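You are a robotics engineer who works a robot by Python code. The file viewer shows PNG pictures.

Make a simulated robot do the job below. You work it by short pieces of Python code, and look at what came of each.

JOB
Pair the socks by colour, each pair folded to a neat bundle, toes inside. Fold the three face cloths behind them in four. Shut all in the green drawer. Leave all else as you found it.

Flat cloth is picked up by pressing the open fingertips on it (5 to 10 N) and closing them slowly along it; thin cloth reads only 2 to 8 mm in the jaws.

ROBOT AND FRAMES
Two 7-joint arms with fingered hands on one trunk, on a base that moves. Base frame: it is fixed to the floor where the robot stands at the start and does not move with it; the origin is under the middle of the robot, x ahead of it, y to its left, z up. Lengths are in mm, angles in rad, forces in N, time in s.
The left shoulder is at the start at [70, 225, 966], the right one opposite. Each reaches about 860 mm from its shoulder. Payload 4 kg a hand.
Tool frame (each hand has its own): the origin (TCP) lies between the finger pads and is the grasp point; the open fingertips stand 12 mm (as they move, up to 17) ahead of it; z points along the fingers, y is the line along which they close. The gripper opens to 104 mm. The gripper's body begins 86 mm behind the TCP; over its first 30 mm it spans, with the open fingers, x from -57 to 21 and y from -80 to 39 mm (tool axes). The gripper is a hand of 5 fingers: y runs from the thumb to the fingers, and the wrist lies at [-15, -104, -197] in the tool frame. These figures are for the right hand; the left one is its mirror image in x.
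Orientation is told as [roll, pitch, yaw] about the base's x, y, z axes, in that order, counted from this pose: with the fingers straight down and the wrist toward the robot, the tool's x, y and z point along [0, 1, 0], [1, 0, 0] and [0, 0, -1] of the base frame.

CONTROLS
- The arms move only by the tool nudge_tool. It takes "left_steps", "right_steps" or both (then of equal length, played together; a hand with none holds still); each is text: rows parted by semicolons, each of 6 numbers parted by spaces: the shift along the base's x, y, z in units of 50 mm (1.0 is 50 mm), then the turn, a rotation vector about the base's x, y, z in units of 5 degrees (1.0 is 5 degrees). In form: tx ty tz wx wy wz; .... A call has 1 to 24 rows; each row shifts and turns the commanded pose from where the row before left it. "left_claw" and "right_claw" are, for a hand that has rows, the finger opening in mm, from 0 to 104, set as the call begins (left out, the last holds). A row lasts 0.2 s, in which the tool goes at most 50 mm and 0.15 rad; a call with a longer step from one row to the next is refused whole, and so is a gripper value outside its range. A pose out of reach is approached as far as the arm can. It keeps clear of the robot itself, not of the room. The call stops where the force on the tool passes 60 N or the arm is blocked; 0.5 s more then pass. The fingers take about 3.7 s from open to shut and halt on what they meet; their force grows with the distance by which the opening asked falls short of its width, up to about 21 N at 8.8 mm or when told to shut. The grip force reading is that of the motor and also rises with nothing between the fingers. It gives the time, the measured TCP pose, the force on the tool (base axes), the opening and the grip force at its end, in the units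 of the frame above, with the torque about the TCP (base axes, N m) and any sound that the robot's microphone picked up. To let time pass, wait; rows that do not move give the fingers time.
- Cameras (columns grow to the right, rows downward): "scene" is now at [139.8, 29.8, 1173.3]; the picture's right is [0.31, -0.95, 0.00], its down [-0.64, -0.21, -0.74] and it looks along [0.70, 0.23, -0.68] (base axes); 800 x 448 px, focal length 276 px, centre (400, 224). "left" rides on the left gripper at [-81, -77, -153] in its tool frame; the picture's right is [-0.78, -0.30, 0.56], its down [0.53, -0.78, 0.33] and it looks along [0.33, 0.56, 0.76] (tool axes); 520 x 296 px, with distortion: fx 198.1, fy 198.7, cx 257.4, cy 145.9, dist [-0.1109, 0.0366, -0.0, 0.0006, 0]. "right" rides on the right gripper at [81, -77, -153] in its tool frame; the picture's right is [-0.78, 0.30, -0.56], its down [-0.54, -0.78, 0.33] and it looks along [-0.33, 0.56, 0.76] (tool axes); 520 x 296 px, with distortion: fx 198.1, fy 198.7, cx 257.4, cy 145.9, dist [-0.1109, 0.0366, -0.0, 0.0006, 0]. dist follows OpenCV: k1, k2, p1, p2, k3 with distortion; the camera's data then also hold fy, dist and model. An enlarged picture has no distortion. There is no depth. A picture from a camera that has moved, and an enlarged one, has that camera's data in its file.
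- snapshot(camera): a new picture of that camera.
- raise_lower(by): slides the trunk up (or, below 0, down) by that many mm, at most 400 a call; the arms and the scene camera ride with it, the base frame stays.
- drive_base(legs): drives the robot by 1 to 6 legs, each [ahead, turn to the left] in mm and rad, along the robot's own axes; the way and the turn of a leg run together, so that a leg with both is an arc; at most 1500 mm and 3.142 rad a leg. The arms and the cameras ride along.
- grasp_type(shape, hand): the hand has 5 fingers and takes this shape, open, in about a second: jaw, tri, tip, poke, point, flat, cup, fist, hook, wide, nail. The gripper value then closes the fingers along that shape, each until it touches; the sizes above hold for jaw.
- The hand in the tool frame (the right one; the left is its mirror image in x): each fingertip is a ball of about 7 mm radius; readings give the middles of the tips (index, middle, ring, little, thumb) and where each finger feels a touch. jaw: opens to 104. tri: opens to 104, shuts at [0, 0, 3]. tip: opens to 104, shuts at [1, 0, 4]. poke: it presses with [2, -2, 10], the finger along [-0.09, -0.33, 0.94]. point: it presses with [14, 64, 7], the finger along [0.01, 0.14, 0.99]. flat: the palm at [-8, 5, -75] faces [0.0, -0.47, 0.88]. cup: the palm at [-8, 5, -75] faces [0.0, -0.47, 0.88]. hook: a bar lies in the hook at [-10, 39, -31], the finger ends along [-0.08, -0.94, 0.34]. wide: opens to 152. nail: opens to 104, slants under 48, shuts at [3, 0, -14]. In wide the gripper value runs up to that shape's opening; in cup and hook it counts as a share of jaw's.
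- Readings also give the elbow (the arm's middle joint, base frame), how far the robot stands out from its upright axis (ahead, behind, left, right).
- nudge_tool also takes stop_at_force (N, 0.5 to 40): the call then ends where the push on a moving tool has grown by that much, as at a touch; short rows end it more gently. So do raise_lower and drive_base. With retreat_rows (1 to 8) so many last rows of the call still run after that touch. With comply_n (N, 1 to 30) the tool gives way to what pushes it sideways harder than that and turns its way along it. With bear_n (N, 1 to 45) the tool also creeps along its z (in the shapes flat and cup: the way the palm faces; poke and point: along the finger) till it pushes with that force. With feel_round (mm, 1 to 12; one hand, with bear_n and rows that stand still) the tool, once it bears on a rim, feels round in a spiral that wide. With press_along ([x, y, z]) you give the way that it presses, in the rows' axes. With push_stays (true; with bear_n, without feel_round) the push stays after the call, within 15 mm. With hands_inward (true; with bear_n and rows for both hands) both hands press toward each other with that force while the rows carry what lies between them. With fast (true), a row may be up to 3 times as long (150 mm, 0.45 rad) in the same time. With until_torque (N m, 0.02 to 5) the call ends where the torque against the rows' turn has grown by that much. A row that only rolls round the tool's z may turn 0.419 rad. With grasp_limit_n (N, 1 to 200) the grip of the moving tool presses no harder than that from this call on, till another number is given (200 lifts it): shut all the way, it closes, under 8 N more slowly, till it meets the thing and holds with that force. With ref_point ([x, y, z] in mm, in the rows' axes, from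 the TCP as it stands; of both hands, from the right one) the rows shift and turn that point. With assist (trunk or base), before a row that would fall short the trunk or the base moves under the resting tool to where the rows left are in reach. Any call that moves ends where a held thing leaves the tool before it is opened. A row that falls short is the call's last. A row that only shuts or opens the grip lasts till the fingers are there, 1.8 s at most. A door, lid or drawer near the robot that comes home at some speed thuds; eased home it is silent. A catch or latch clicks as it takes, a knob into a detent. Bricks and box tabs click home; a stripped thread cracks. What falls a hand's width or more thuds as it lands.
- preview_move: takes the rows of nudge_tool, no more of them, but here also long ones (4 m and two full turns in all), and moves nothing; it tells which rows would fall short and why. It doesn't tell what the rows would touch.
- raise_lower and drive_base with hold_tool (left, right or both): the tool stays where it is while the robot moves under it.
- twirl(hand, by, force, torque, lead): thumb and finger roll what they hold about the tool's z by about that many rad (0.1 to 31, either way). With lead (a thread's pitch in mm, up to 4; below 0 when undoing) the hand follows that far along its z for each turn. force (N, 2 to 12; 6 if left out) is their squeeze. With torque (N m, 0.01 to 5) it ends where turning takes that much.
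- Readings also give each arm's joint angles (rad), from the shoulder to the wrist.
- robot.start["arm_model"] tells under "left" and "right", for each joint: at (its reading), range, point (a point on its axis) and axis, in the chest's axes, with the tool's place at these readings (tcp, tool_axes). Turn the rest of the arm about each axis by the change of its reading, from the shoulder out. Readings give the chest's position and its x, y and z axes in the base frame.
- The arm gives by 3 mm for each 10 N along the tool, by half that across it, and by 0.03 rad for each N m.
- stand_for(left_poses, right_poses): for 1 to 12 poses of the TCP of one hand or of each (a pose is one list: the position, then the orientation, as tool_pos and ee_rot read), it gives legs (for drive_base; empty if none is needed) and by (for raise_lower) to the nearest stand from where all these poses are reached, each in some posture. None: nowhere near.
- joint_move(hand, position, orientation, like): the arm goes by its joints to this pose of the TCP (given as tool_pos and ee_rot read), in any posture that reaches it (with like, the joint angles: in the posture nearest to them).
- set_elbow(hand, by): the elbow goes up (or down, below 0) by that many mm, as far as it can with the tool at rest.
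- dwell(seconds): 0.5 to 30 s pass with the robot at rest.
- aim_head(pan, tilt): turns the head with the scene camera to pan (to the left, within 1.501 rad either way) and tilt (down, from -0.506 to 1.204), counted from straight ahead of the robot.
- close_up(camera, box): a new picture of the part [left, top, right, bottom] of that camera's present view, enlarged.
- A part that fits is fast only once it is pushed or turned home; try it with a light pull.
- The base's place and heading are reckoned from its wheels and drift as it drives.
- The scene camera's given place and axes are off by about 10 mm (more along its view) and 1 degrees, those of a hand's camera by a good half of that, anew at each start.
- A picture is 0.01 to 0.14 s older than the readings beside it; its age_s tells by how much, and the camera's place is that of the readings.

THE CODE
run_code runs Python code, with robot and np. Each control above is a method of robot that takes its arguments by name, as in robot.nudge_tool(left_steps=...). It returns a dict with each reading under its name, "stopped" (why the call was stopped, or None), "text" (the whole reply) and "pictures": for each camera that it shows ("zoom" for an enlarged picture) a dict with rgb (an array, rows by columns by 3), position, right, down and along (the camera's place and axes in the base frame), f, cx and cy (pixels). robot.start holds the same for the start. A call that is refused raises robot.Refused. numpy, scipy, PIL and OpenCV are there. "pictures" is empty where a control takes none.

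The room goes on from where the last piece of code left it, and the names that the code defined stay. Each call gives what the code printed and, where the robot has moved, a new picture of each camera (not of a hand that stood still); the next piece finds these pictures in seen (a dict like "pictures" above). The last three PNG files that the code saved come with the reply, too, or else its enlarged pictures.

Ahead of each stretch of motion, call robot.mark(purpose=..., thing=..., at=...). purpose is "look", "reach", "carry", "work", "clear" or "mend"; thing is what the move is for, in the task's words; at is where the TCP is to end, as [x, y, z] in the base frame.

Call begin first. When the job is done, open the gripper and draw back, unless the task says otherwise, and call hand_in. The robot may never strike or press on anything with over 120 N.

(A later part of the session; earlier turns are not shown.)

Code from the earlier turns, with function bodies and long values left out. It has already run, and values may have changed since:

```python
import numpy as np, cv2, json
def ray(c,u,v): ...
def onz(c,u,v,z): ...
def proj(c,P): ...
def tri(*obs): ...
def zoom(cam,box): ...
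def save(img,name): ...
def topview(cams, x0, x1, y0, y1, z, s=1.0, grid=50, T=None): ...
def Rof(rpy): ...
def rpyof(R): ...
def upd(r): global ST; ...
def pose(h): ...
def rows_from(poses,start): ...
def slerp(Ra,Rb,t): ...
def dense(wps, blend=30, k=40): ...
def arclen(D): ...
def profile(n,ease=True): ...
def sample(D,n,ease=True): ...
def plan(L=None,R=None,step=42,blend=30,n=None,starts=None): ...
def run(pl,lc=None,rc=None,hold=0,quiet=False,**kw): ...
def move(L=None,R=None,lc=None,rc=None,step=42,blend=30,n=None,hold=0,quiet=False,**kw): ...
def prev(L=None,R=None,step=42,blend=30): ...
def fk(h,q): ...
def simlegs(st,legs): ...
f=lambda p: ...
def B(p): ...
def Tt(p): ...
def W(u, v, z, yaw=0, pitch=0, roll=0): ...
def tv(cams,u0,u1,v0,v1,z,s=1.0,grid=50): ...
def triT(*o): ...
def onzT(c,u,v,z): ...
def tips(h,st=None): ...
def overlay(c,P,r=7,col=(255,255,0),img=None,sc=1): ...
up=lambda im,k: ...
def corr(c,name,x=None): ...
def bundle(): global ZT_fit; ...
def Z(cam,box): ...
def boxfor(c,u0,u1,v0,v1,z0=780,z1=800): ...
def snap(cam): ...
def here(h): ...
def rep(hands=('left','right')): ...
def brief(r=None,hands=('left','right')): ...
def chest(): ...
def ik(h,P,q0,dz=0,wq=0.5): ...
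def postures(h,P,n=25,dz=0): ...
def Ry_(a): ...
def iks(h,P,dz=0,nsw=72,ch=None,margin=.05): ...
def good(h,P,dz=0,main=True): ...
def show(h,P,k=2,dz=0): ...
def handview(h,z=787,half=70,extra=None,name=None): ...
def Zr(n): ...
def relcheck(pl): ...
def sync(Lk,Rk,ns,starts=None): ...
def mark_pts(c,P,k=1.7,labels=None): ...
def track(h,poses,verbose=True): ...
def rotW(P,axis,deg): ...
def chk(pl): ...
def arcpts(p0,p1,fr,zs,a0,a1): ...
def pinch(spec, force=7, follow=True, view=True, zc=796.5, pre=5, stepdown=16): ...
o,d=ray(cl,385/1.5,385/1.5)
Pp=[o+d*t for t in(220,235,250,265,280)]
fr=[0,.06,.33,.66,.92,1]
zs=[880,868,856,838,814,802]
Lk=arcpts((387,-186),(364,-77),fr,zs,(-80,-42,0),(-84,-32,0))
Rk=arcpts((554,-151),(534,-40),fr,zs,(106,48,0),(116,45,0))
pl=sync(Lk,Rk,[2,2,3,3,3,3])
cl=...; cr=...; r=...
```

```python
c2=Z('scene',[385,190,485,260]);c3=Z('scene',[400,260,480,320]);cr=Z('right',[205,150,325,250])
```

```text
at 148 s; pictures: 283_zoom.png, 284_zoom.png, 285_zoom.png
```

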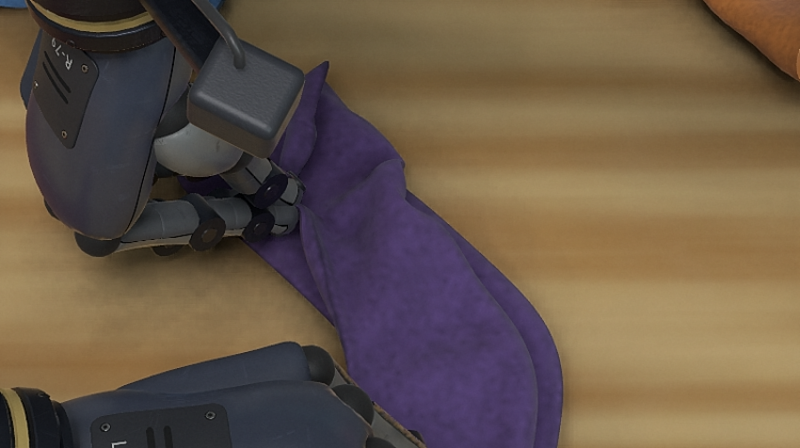

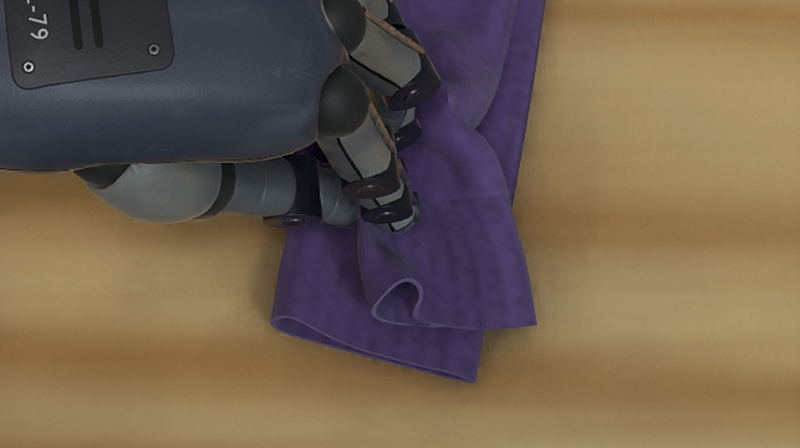

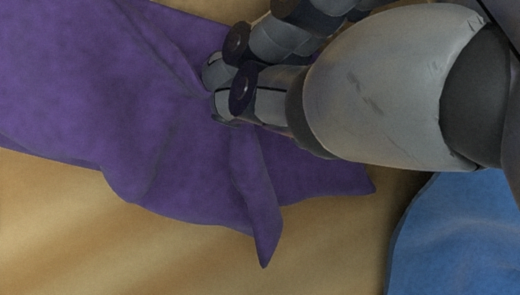

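```python
pl=sync([W(359,-67,803,-92,-32)],[W(540,-26,803,126,42)],[4])
if chk(pl):
    r=run(pl,quiet=True)
    robot.mark(purpose='clear',thing='purple sock',at=list(B([370,60,890])))
    pl=sync([W(359,-65,809,-92,-32),W(360,-42,818,-92,-30),W(375,70,890,-70,-8)],[W(539,-24,810,126,42),W(533,-3,822,126,38),W(535,-5,880,115,12)],[4,3,6])
    if chk(pl):
        r=run(pl,lc=26,rc=26,hold=2)
        c=snap('scene');c2=Z('scene',[370,185,520,320]);cr=Z('right',[100,60,400,280]);cl=Z('left',[130,60,450,280])
```

```text
left 4 max step 3.7 0.05
right 4 max step 5.1 0.064
reach ok
left 13 max step 30.7 0.129
right 13 max step 13.2 0.114
reach ok
t 152.4 stopped None {}
left uvz/yaw,pitch,roll [374.3  70.1 890.2 -70.1  -7.8  -0.2] F [-1.6 -1.4  1.1] gap 25.8 grip 0.1 elb [ 303.  429. 1275.] q [2.119, 0.714, -2.56, 2.344, 0.375, -0.199, 1.258]
right uvz/yaw,pitch,roll [535.   -5.1 879.9 115.   11.8   0. ] F [-0.8 -0.2 -0.3] gap 26.8 grip 0.2 elb [ 383. -300. 1093.] q [1.367, 0.271, -1.433, 1.269, 1.74, -1.372, -1.072]
at 152 s; pictures: scene, right, left, 291_zoom.png, 292_zoom.png, 293_zoom.png
```

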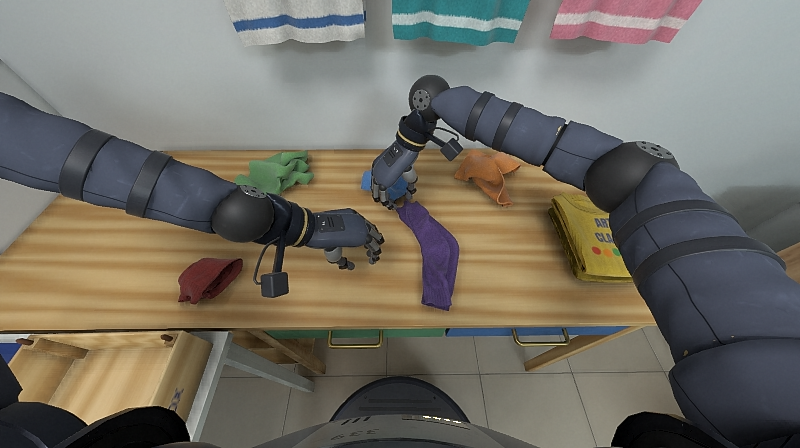

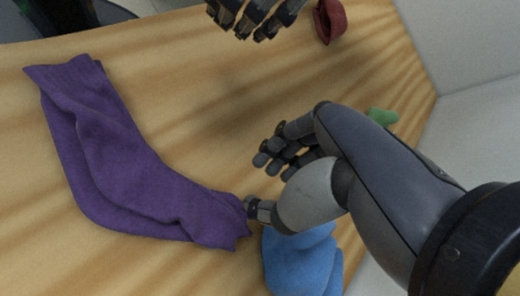

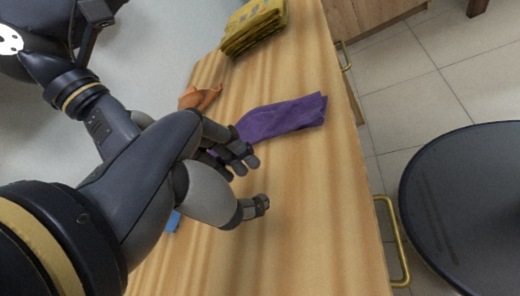

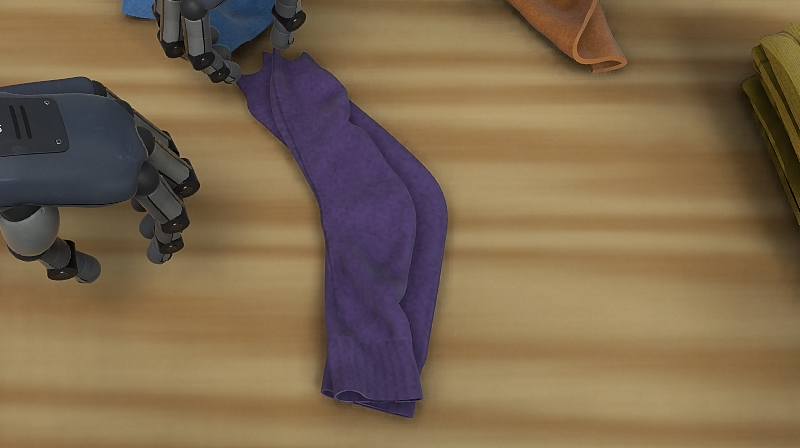

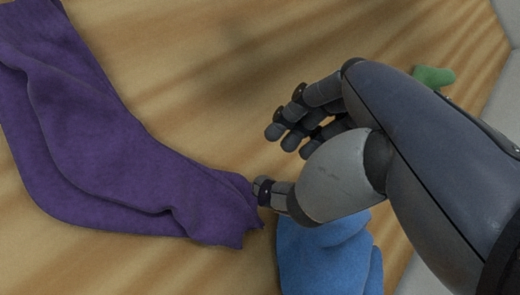

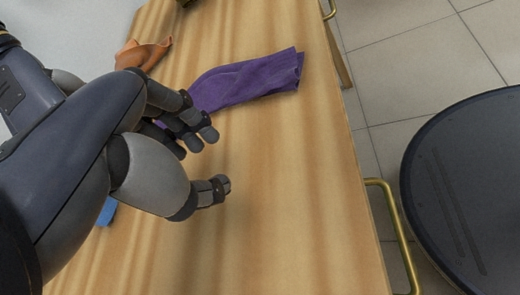

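```python
c3=Z('scene',[380,185,450,235]);cr=Z('right',[180,170,320,270])
save(np.hstack([tv([c2,c3],300,660,-170,60,788,s=2.3,grid=25),tv([snap('right'),cr],300,660,-170,60,788,s=2.3,grid=25)]),'top.png')
save(np.vstack([c3['rgb'],cv2.resize(cr['rgb'],(800,454),interpolation=cv2.INTER_CUBIC)]),'a.png')
```

```text
at 152 s; pictures: top.png, a.png
```

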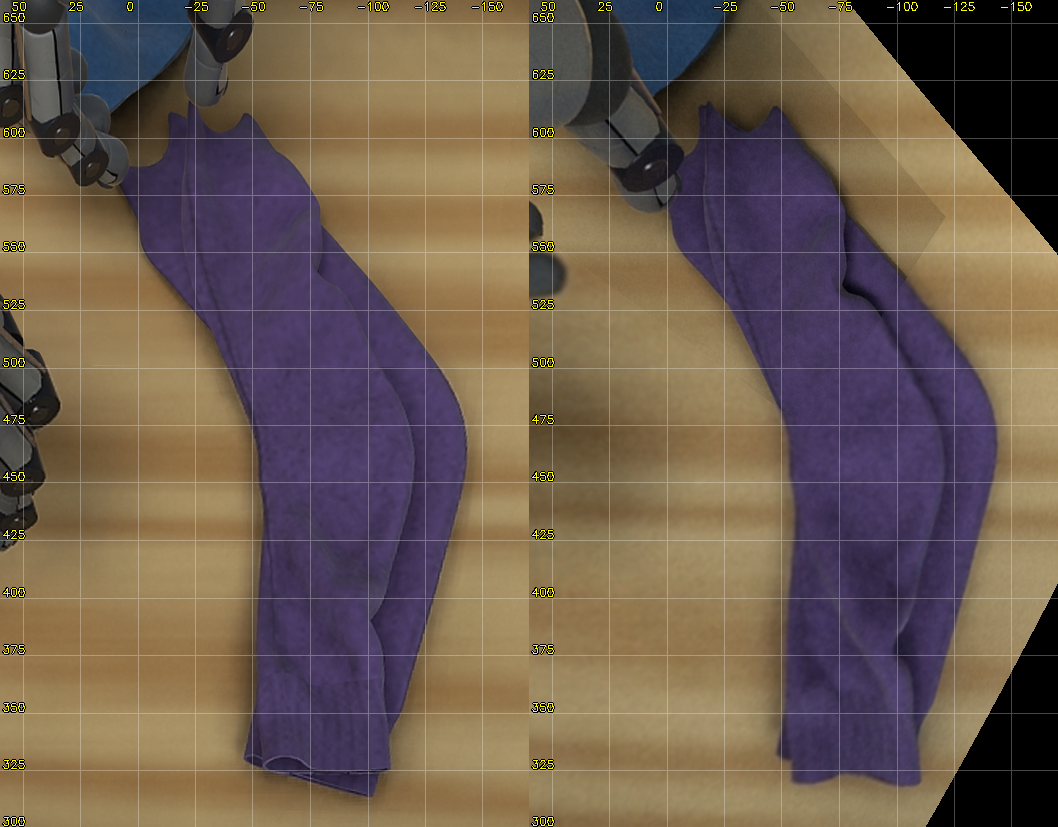

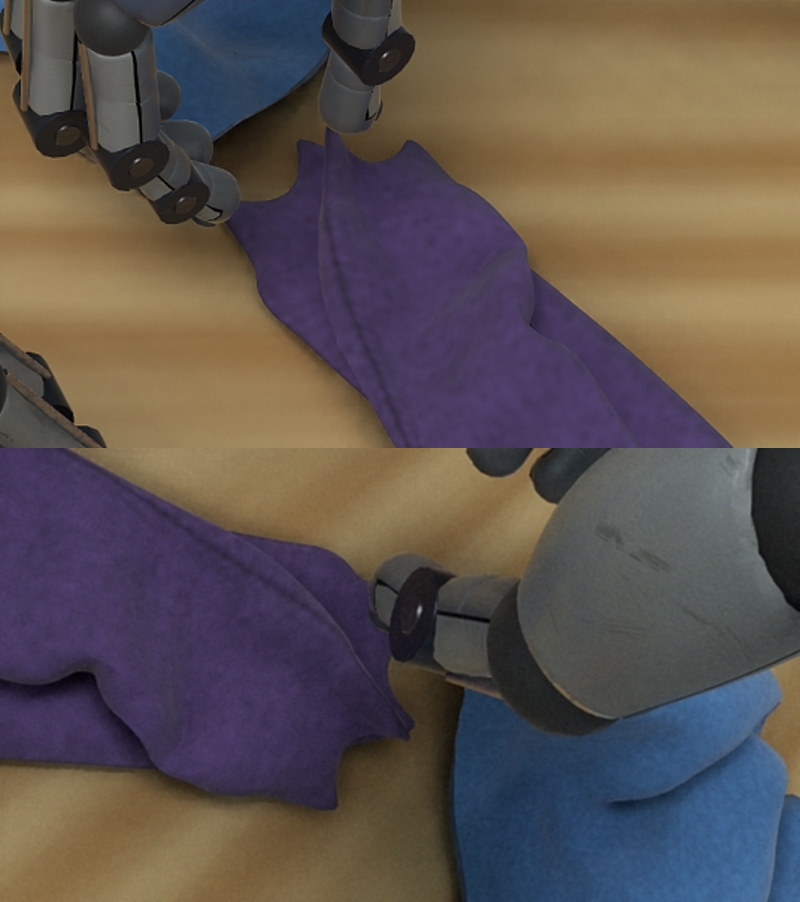

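```python
robot.mark(purpose='reach',thing='purple socks toes',at=list(B([592,-31,825])))
pl=sync(None,[W(592,-31,828,20,3)],[15])
track('right',pl['right'][2::4])
if chk(pl):
    r=run(pl,rc=35,hold=1)
    a,_=handview('right',half=55);save(a,'a.png')
```

```text
[541.  -8. 875.] [ 1.35  0.31 -1.44  1.31  1.7  -1.28 -0.91] dq 0.16 mg 0.71 elb [ 383. -307.  -67.]
[561. -17. 857.] [ 1.31  0.42 -1.46  1.46  1.44 -1.05 -0.28] dq 0.63 mg 0.82 elb [ 370. -341.  -76.]
[582. -26. 837.] [ 1.19  0.44 -1.38  1.56  0.95 -1.08  0.5 ] dq 0.78 mg 0.84 elb [ 357. -347. -111.]
[592. -31. 828.] [ 1.16  0.42 -1.39  1.56  0.77 -1.16  0.84] dq 0.34 mg 0.82 elb [ 356. -340. -120.]
right 15 max step 8.1 0.166
STEP TOO LONG
reach ok
at 152 s; pictures: scene
```

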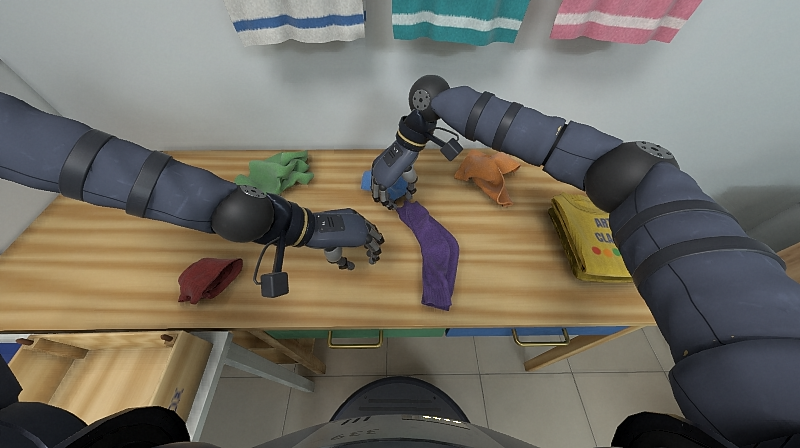

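```python
pl=plan(R=[W(592,-31,830,20,3)],step=44)
if chk(pl):
    r=run(pl,rc=35,hold=1)
    a,_=handview('right',half=55);save(a,'a.png')
```

```text
right 14 max step 6.3 0.13
reach ok
t 155.4 stopped None {}
right uvz/yaw,pitch,roll [591.5 -30.9 830.9  20.3   3.5  -0.1] F [-1.2 -0.4  1.4] gap 34.6 grip 0.0 elb [ 359. -347. 1058.] q [1.246, 0.422, -1.492, 1.562, 0.831, -1.112, 0.887]
at 155 s; pictures: scene, right, a.png
```

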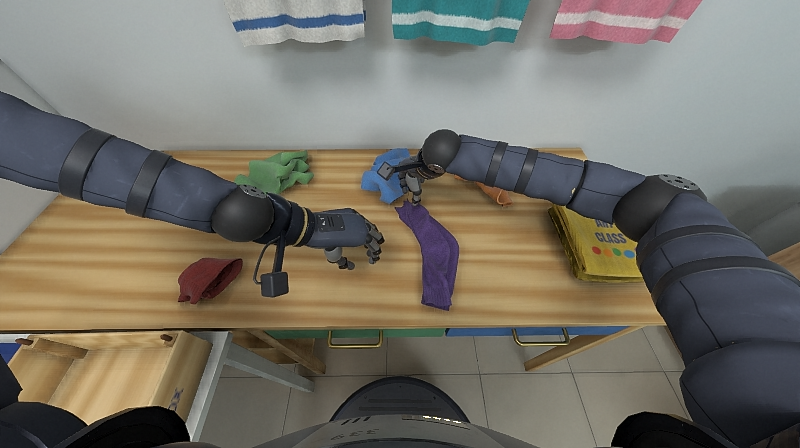

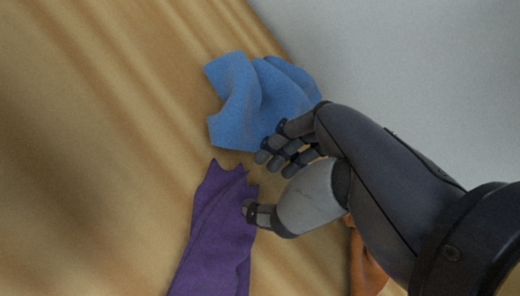

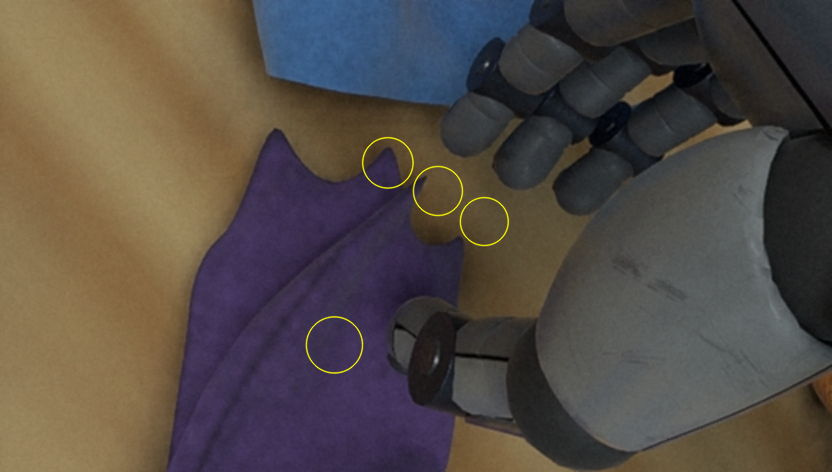

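```python
pinch({'right':dict(u=592,v=-29.5,yaw=20,pitch=3,gap=35,on='thumb',z=798)})
robot.mark(purpose='work',thing='purple socks toes folded in',at=list(B([478,-84,812])))
p=here('right')
pl=sync(None,[W(p[0]-6,p[1]-3,818,20,-2),W(545,-51,838,20,-20)],[3,4])
if chk(pl):
    r=run(pl,hold=1);print(r['right_fingertips'])
    cr=Z('right',[170,120,330,260]);c2=Z('scene',[375,185,485,275]);cl=Z('left',[150,90,330,210])
    save(np.vstack([cv2.resize(cr['rgb'],(800,454),interpolation=cv2.INTER_CUBIC),c2['rgb']]),'b.png')
```

```text
t 158.0 stopped None {}
right uvz/yaw,pitch,roll [592.7 -29.6 793.3  19.9   2.6   0.1] F [ 0.4 -1.5  6.5] gap 35.5 grip 0.0 elb [ 353. -342. 1037.] q [1.176, 0.407, -1.508, 1.513, 0.75, -1.045, 0.908]
t 160.1 stopped None {}
right uvz/yaw,pitch,roll [577.8 -33.8 793.9  19.9   2.7   0.1] F [ 0.3 -0.   7.4] gap 0.0 grip 20.9 elb [ 348. -352. 1035.] q [1.164, 0.44, -1.506, 1.583, 0.728, -1.068, 0.937]
right [[6.5, 4.4, 4.9], [-11.5, 3.2, 5.5], [-27.3, 0.7, 1.2], [-43.4, 0.3, -11.9], [-0.8, -8.9, 3.2]] idx-thumb 15.3 mid-thumb 16.3
right 7 max step 12.1 0.106
reach ok
t 162.2 stopped None {}
right uvz/yaw,pitch,roll [543.9 -52.5 833.8  19.8 -20.    0.1] F [ 0.3 -0.6  0.5] gap 0.0 grip 20.9 elb [ 294. -416. 1008.] q [0.993, 0.661, -1.463, 1.988, 0.134, -1.037, 1.246]
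[[7.5, 5.4, 5.9], [-11.4, 4.1, 4.9], [-27.3, 0.7, 1.2], [-43.4, 0.3, -11.9], [-0.1, -8.6, 3.3]]
at 162 s; pictures: scene, right, a.png, b.png
```

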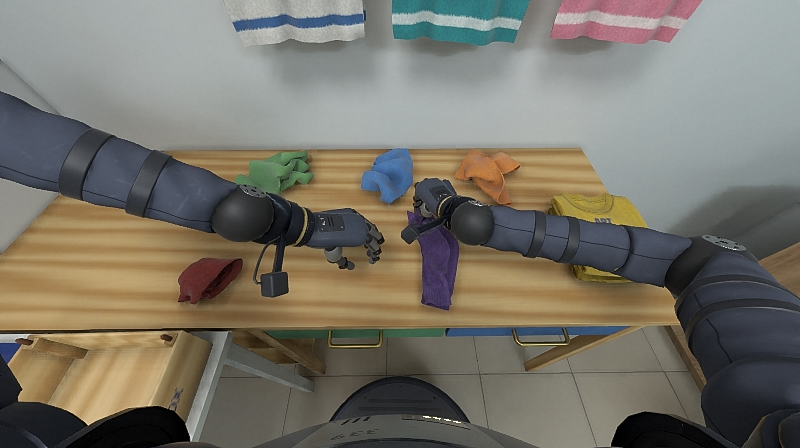

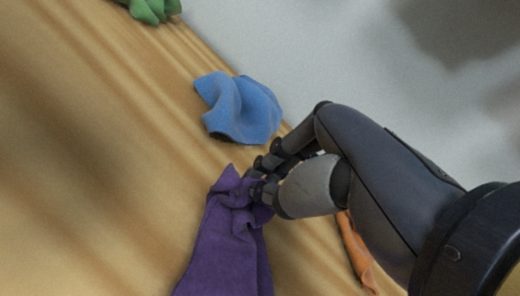

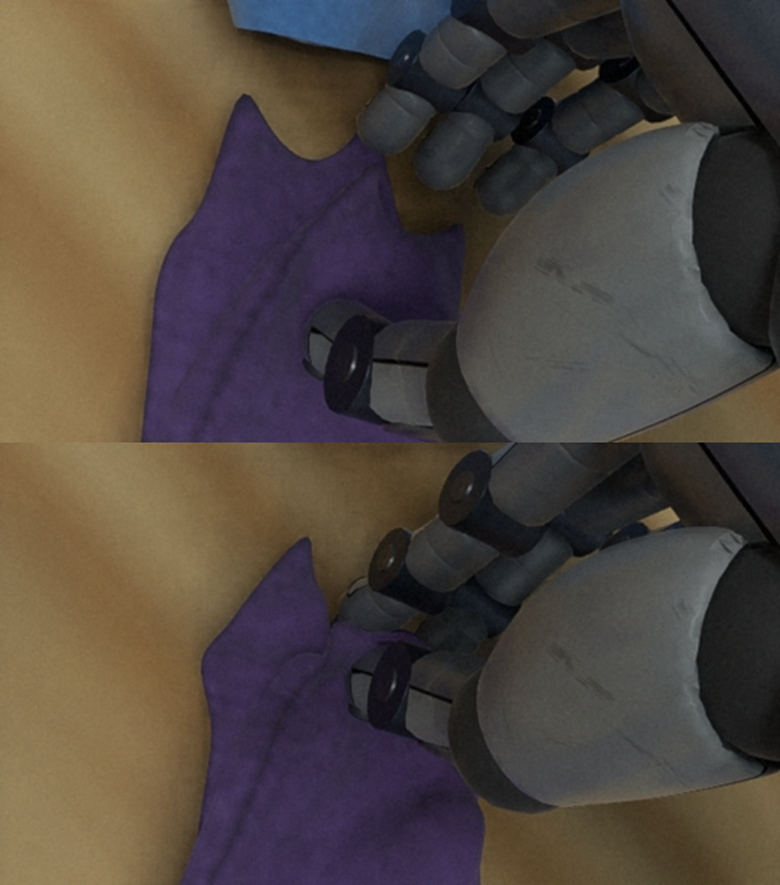

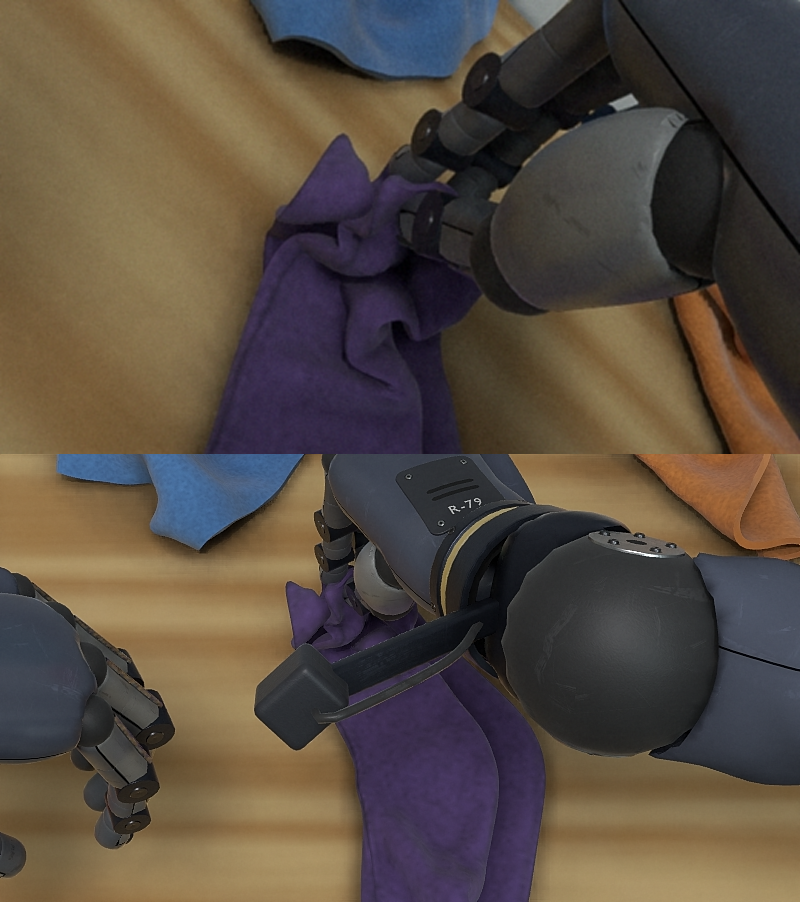

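```python
pl=sync(None,[W(526,-60,851,20,-30),W(496,-74,843,20,-38),W(472,-85,815,20,-44)],[3,3,4])
track('right',pl['right'][1::4])
if chk(pl):
    r=run(pl,hold=1);print(r['right_fingertips'])
    cr=Z('right',[170,110,330,260]);c2=Z('scene',[390,205,490,290]);cl=Z('left',[190,70,340,180])
```

```text
[534. -57. 847.] [ 0.93  0.71 -1.45  2.07 -0.03 -1.03  1.31] dq 0.17 mg 0.98 elb [ 283. -425. -155.]
[496. -74. 843.] [ 0.75  0.81 -1.48  2.17 -0.51 -1.    1.53] dq 0.47 mg 1.0 elb [ 235. -451. -175.]
[472. -85. 815.] [ 0.59  0.84 -1.48  2.12 -0.85 -0.97  1.7 ] dq 0.35 mg 1.0 elb [ 201. -458. -194.]
right 10 max step 12.7 0.073
reach ok
t 164.8 stopped None {}
right uvz/yaw,pitch,roll [472.2 -84.9 814.8  20.2 -43.9  -0.4] F [-0.8 -0.8  0.7] gap 0.0 grip 21.1 elb [ 195. -461.  961.] q [0.586, 0.841, -1.485, 2.122, -0.848, -0.972, 1.696]
[[6.5, 5.3, 6.0], [-11.4, 4.1, 4.9], [-27.3, 0.7, 1.2], [-43.4, 0.3, -11.9], [-1.1, -7.8, 3.3]]
at 165 s; pictures: scene, right, 320_zoom.png, 321_zoom.png, 322_zoom.png
```

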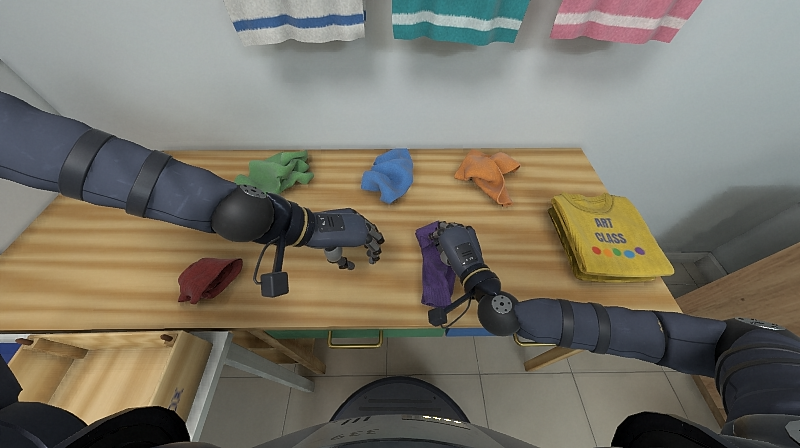

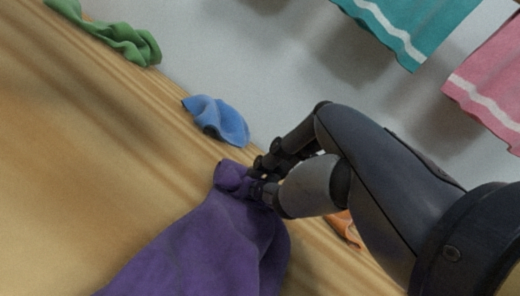

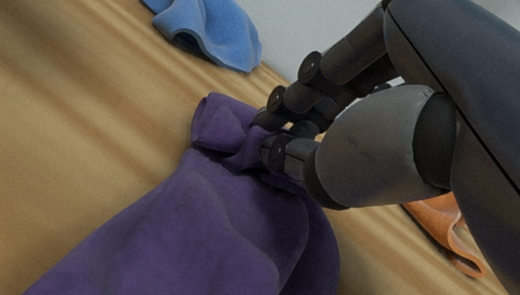

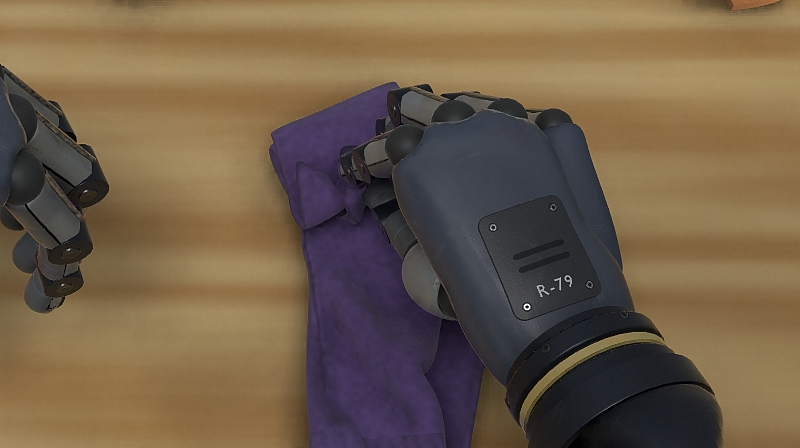

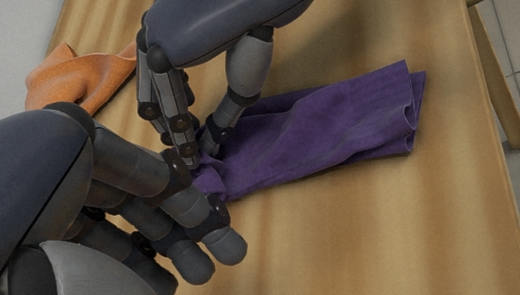

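```python
robot.mark(purpose='clear',thing='purple socks toes',at=list(B([400,-85,860])))
pl=sync(None,[W(470,-86,820,20,-44),W(458,-90,836,19,-40),W(425,-90,862,12,-22)],[3,3,4])
if chk(pl):
    r=run(pl,rc=22,hold=2)
    cr=Z('right',[150,100,330,260]);c2=Z('scene',[390,205,490,290]);cl=Z('left',[190,70,340,180])
```

```text
right 10 max step 14.0 0.114
reach ok
t 167.4 stopped None {}
right uvz/yaw,pitch,roll [425.1 -90.7 862.5  12.  -22.1   0.2] F [-0.1 -0.9 -0.6] gap 23.0 grip 0.0 elb [ 235. -450.  980.] q [0.761, 0.794, -1.414, 2.436, -0.124, -1.428, 1.339]
at 167 s; pictures: scene, right, 326_zoom.png, 327_zoom.png, 328_zoom.png
```

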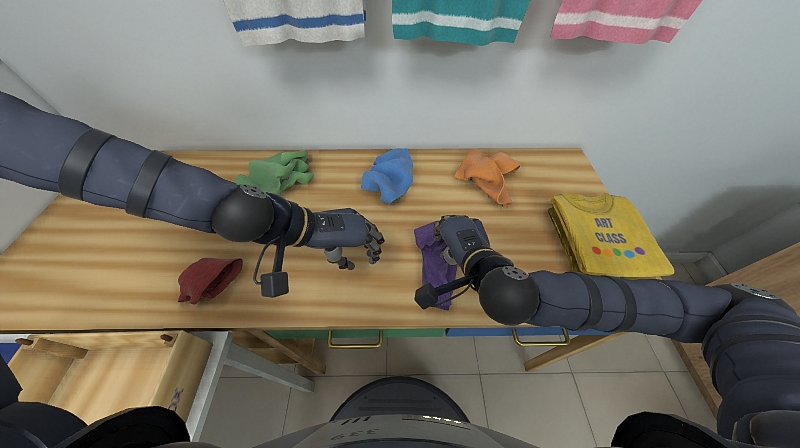

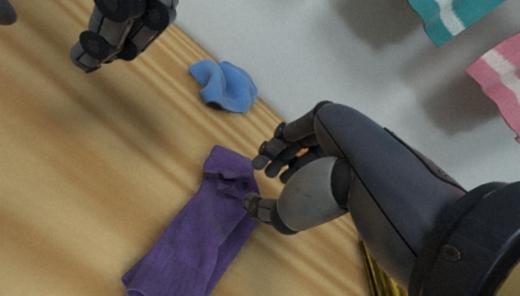

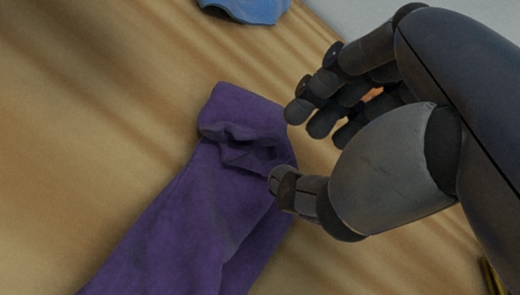

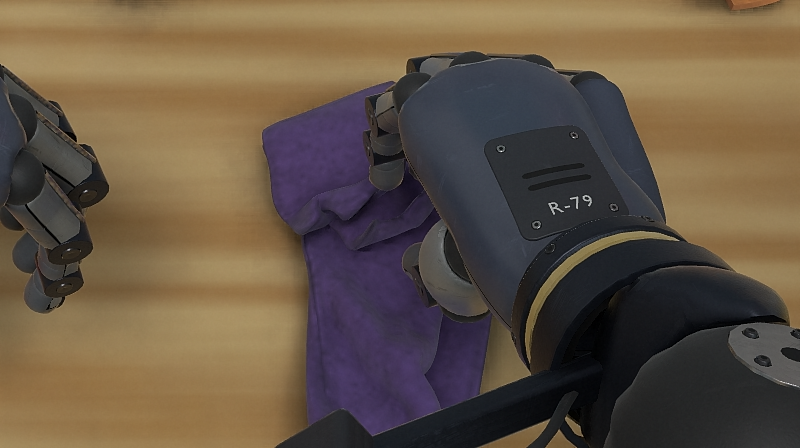

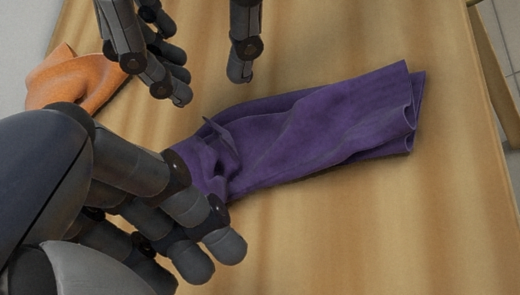

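```python
robot.mark(purpose='reach',thing='purple socks cuffs',at=list(B([333,-77,793])))
pl=sync(None,[W(380,-84,842,6,-10),W(333,-77,820,0,-3)],[4,4])
track('right',pl['right'][1::3])
if chk(pl):
    r=run(pl,rc=40,hold=1)
    a,_=handview('right',half=70);save(a,'a.png');c2=Z('scene',[390,205,490,290])
    save(np.hstack([tv([c2],290,560,-170,10,790,s=2.6,grid=25),tv([snap('right')],290,560,-170,10,790,s=2.6,grid=25),tv([snap('left')],290,560,-170,10,790,s=2.6,grid=25)]),'top.png')
```

```text
[408. -88. 855.] [ 0.76  0.75 -1.41  2.45 -0.05 -1.54  1.34] dq 0.11 mg 0.47 elb [ 249. -434. -183.]
[366. -82. 836.] [ 0.67  0.63 -1.36  2.47  0.03 -1.77  1.35] dq 0.23 mg 0.24 elb [ 246. -404. -215.]
[333. -77. 820.] [ 0.64  0.57 -1.42  2.47  0.02 -1.89  1.44] dq 0.13 mg 0.11 elb [ 244. -386. -230.]
right 8 max step 17.2 0.078
reach ok
t 169.4 stopped None {}
right uvz/yaw,pitch,roll [333.  -76.6 819.6  -0.2  -2.9   0.1] F [-0.6 -0.5  0. ] gap 39.7 grip 0.0 elb [ 241. -389.  927.] q [0.646, 0.571, -1.426, 2.473, 0.03, -1.894, 1.452]
at 169 s; pictures: scene, right, a.png, top.png
```

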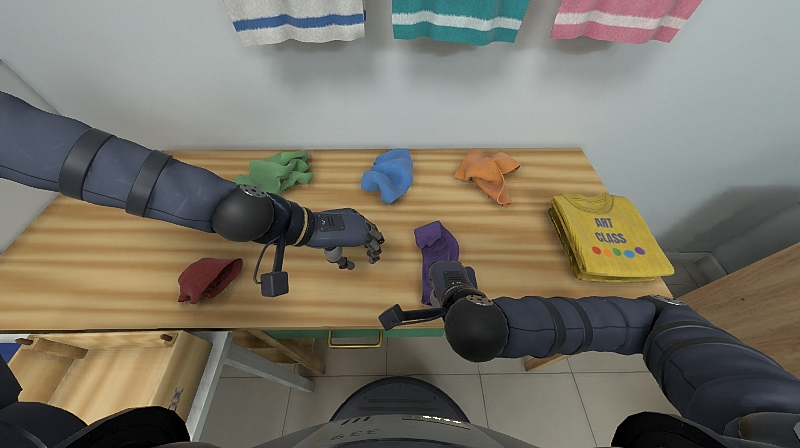

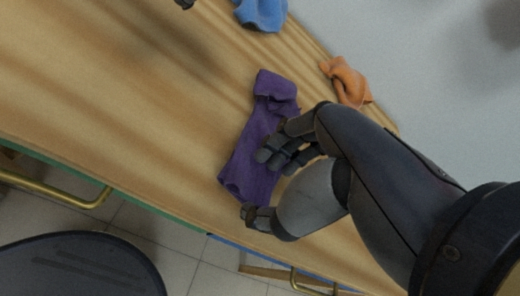

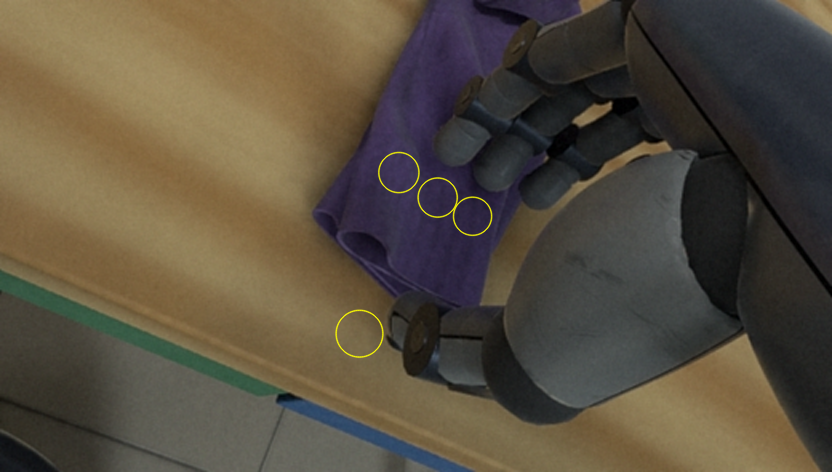

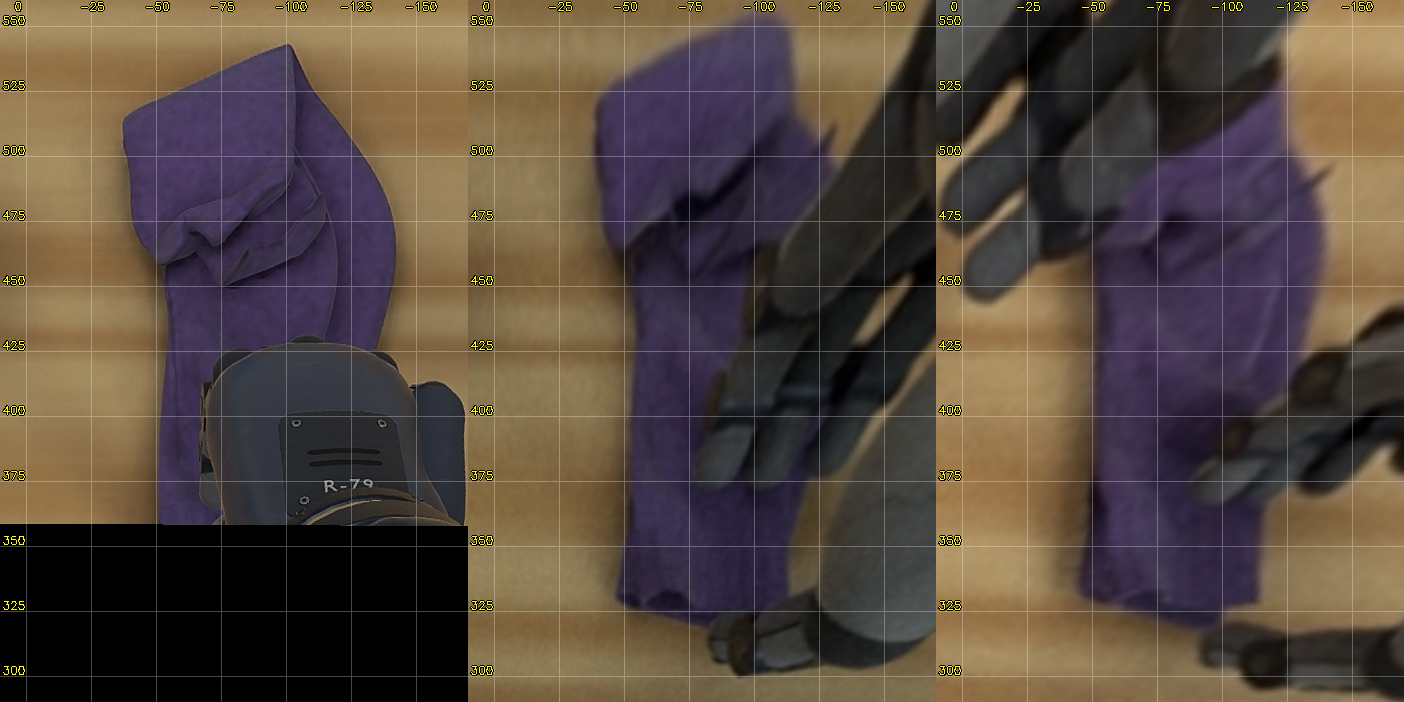

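```python
pinch({'right':dict(u=333,v=-81,yaw=-2,pitch=-3,gap=40,on='fingers',z=798)})
robot.mark(purpose='work',thing='purple socks cuffs folded over',at=list(B([495,-76,826])))
p=here('right')
pl=sync(None,[W(p[0]+8,p[1],825,0,4),W(385,-81,855,3,16),W(420,-80,866,6,28)],[3,3,3])
track('right',pl['right'][2::3])
if chk(pl):
    r=run(pl,hold=1);print(r['right_fingertips'])
    cr=Z('right',[170,100,330,260]);c2=Z('scene',[390,205,490,300]);cl=Z('left',[190,70,340,180])
    save(np.vstack([cv2.resize(cr['rgb'],(800,454),interpolation=cv2.INTER_CUBIC),cv2.resize(cl['rgb'],(800,454),interpolation=cv2.INTER_CUBIC)]),'b.png')
```

```text
t 171.5 stopped None {'right_touch': [None, None, None, None, [4.4, -31.4, 11.3]]}
right uvz/yaw,pitch,roll [334.2 -80.9 793.3  -2.1  -3.1  -0.3] F [-0.6 -2.3  5.7] gap 40.1 grip 0.2 elb [ 228. -395.  921.] q [0.6, 0.586, -1.456, 2.416, -0.037, -1.84, 1.482]
t 173.8 stopped None {}
right uvz/yaw,pitch,roll [352.  -81.4 794.   -2.1  -3.1  -0.3] F [-0.9 -2.5  6.6] gap 0.0 grip 20.8 elb [ 233. -396.  925.] q [0.621, 0.592, -1.417, 2.381, 0.005, -1.803, 1.459]
right [[8.2, 3.1, 4.0], [-11.4, 2.9, 2.6], [-27.3, -0.2, 0.7], [-41.8, 1.3, -12.5], [0.7, -10.9, 3.8]] idx-thumb 15.9 mid-thumb 18.4
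[360. -81. 825.] [ 0.67  0.57 -1.24  2.39  0.28 -1.86  1.35] dq 0.27 mg 0.15 elb [ 253. -388. -222.]
[385. -81. 855.] [ 0.79  0.53 -1.06  2.25  0.67 -1.9   1.23] dq 0.39 mg 0.11 elb [ 286. -375. -200.]
[420. -80. 866.] [ 0.92  0.47 -1.02  1.98  0.94 -1.89  1.08] dq 0.27 mg 0.12 elb [ 316. -359. -175.]
right 9 max step 15.3 0.088
reach ok
t 176.9 stopped None {}
right uvz/yaw,pitch,roll [420.1 -80.5 863.6   6.2  28.1   0.2] F [-1.9 -0.1  0.8] gap 0.0 grip 20.7 elb [ 322. -381. 1014.] q [1.04, 0.532, -1.178, 1.981, 1.04, -1.77, 1.154]
[[8.0, 3.1, 3.7], [-9.7, 2.1, 3.4], [-26.5, -0.8, 0.3], [-41.8, 1.3, -12.5], [-0.5, -8.6, 2.9]]
at 177 s; pictures: scene, right, a.png, b.png
```

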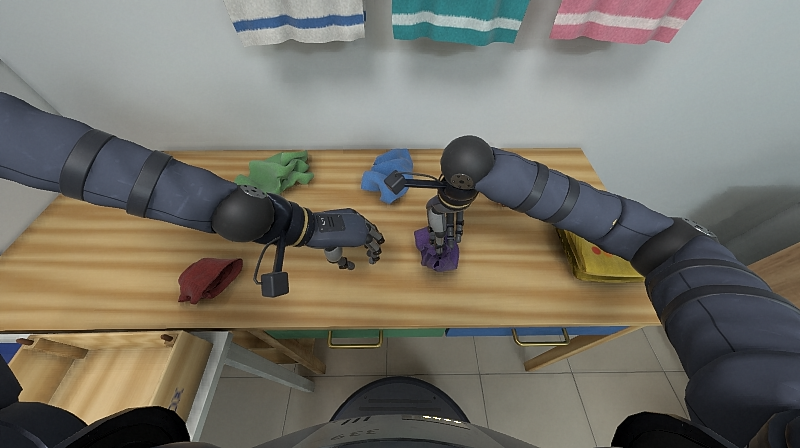

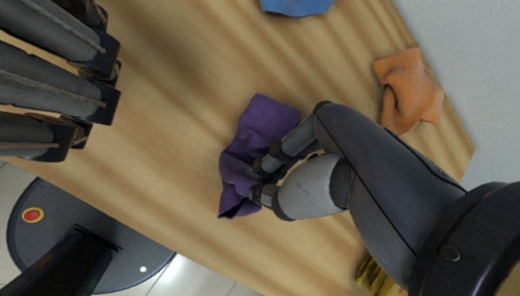

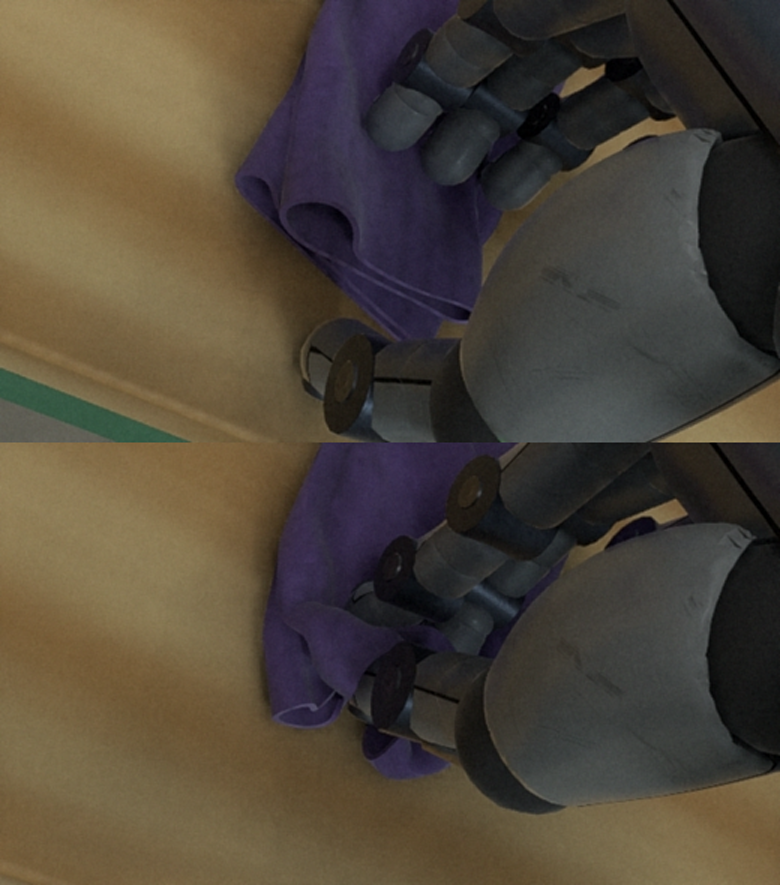

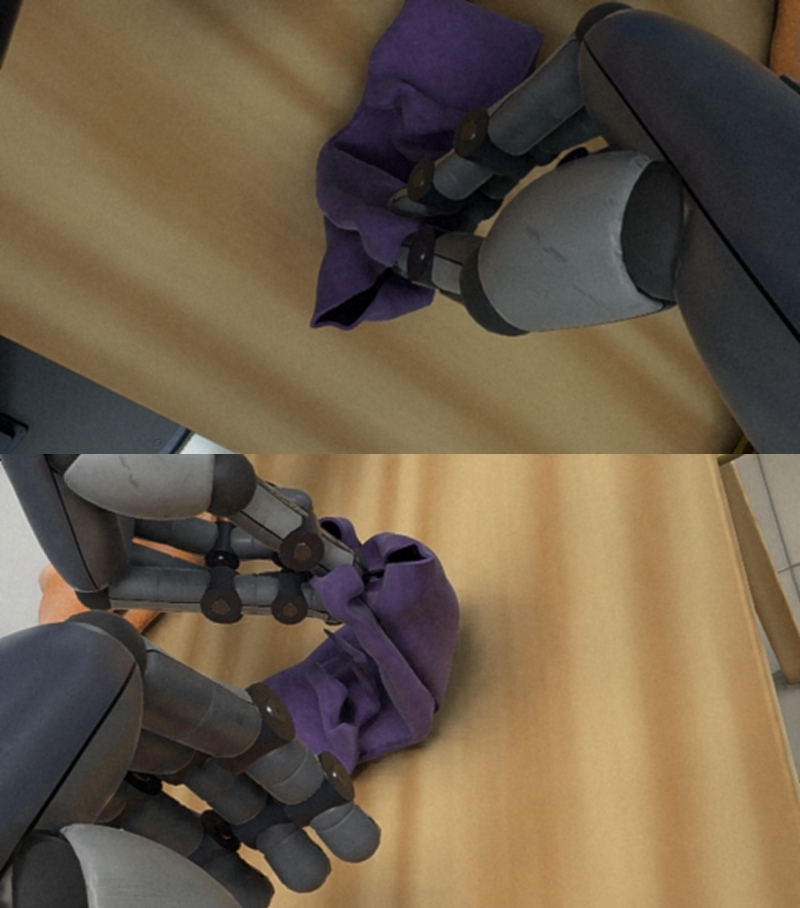

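```python
pl=sync(None,[W(462,-79,860,8,42),W(505,-76,826,8,54)],[4,5])
track('right',pl['right'][2::3])
if chk(pl):
    r=run(pl,hold=1);print(r['right_fingertips'])
    cr=Z('right',[170,120,330,280]);c2=Z('scene',[395,200,485,280]);cl=Z('left',[190,70,340,180])
```

```text
[450. -80. 861.] [ 1.11  0.45 -1.19  1.7   1.19 -1.79  0.99] dq 0.28 mg 0.22 elb [ 347. -351. -130.]
[484. -78. 847.] [ 1.19  0.33 -1.28  1.34  1.33 -1.77  0.81] dq 0.36 mg 0.23 elb [ 368. -314. -113.]
[505. -76. 826.] [ 1.23  0.23 -1.37  1.06  1.4  -1.75  0.67] dq 0.28 mg 0.26 elb [ 379. -280. -105.]
right 9 max step 14.3 0.081
reach ok
t 179.1 stopped None {}
right uvz/yaw,pitch,roll [504.7 -75.7 826.1   8.2  54.2   0.3] F [-1.1 -0.4 -0.6] gap 0.0 grip 20.9 elb [ 371. -282. 1036.] q [1.18, 0.215, -1.262, 1.063, 1.316, -1.806, 0.658]
[[7.9, 3.0, 4.2], [-9.7, 2.1, 3.4], [-26.5, -0.8, 0.3], [-41.8, 1.3, -12.5], [-0.5, -8.6, 2.9]]
at 179 s; pictures: scene, right, 353_zoom.png, 354_zoom.png, 355_zoom.png
```

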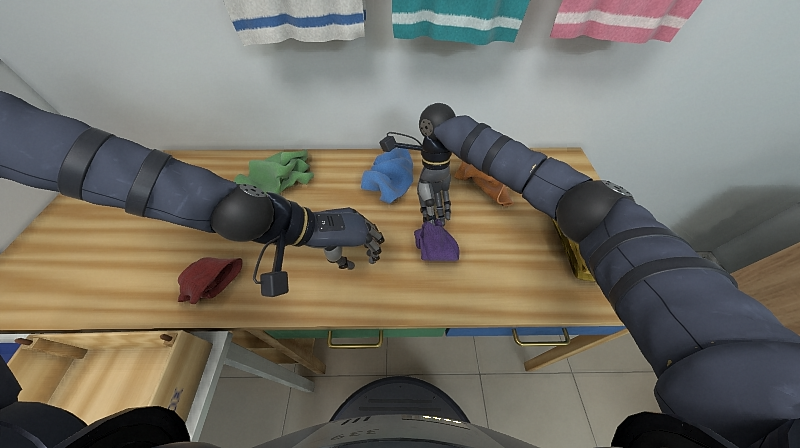

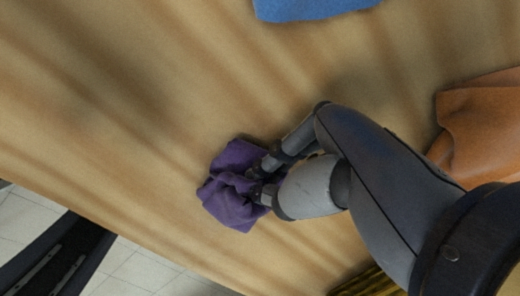

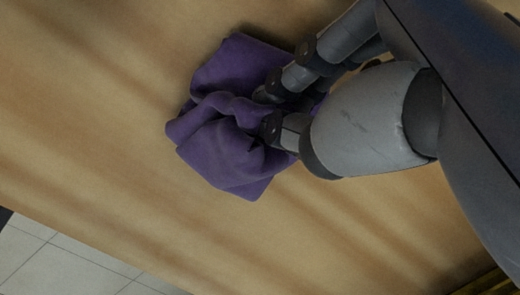

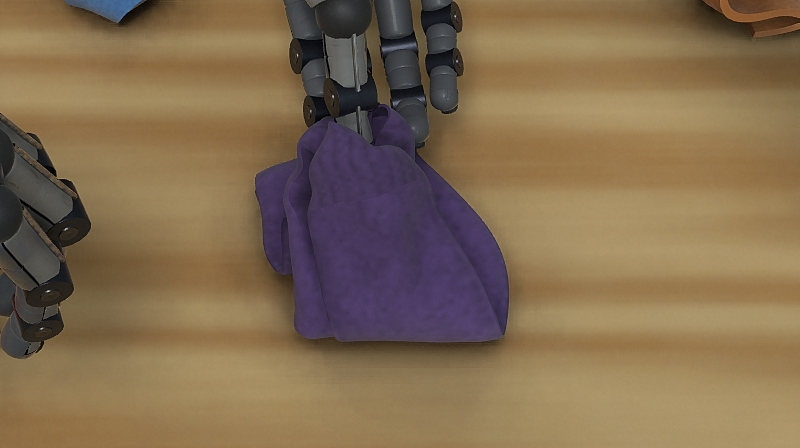

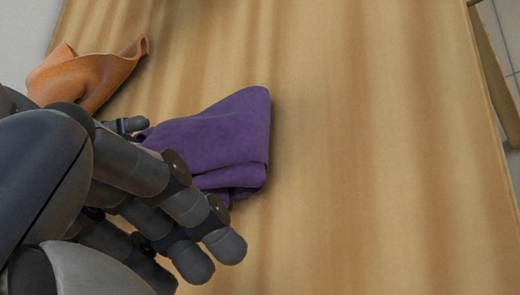

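```python
robot.mark(purpose='clear',thing='purple socks cuffs',at=list(B([545,-70,845])))
pl=sync(None,[W(508,-76,827,8,54),W(540,-71,843,8,54)],[3,5])
r=run(pl,rc=12,hold=2);print(r['right_fingertips'])
cr=Z('right',[170,120,330,280]);c2=Z('scene',[395,195,485,275])
```

```text
t 181.3 stopped None {}
right uvz/yaw,pitch,roll [540.  -70.6 842.6   7.5  53.8  -0.6] F [-1.2 -1.2 -2.2] gap 13.7 grip 0.0 elb [ 385. -248. 1065.] q [1.279, 0.113, -1.328, 0.826, 1.363, -1.778, 0.545]
[[6.3, 13.5, 4.5], [-11.0, 12.4, 4.2], [-27.0, 14.0, 0.4], [-43.0, 14.7, -11.9], [-0.3, -14.3, 2.7]]
at 181 s; pictures: scene, right, 358_zoom.png, 359_zoom.png
```

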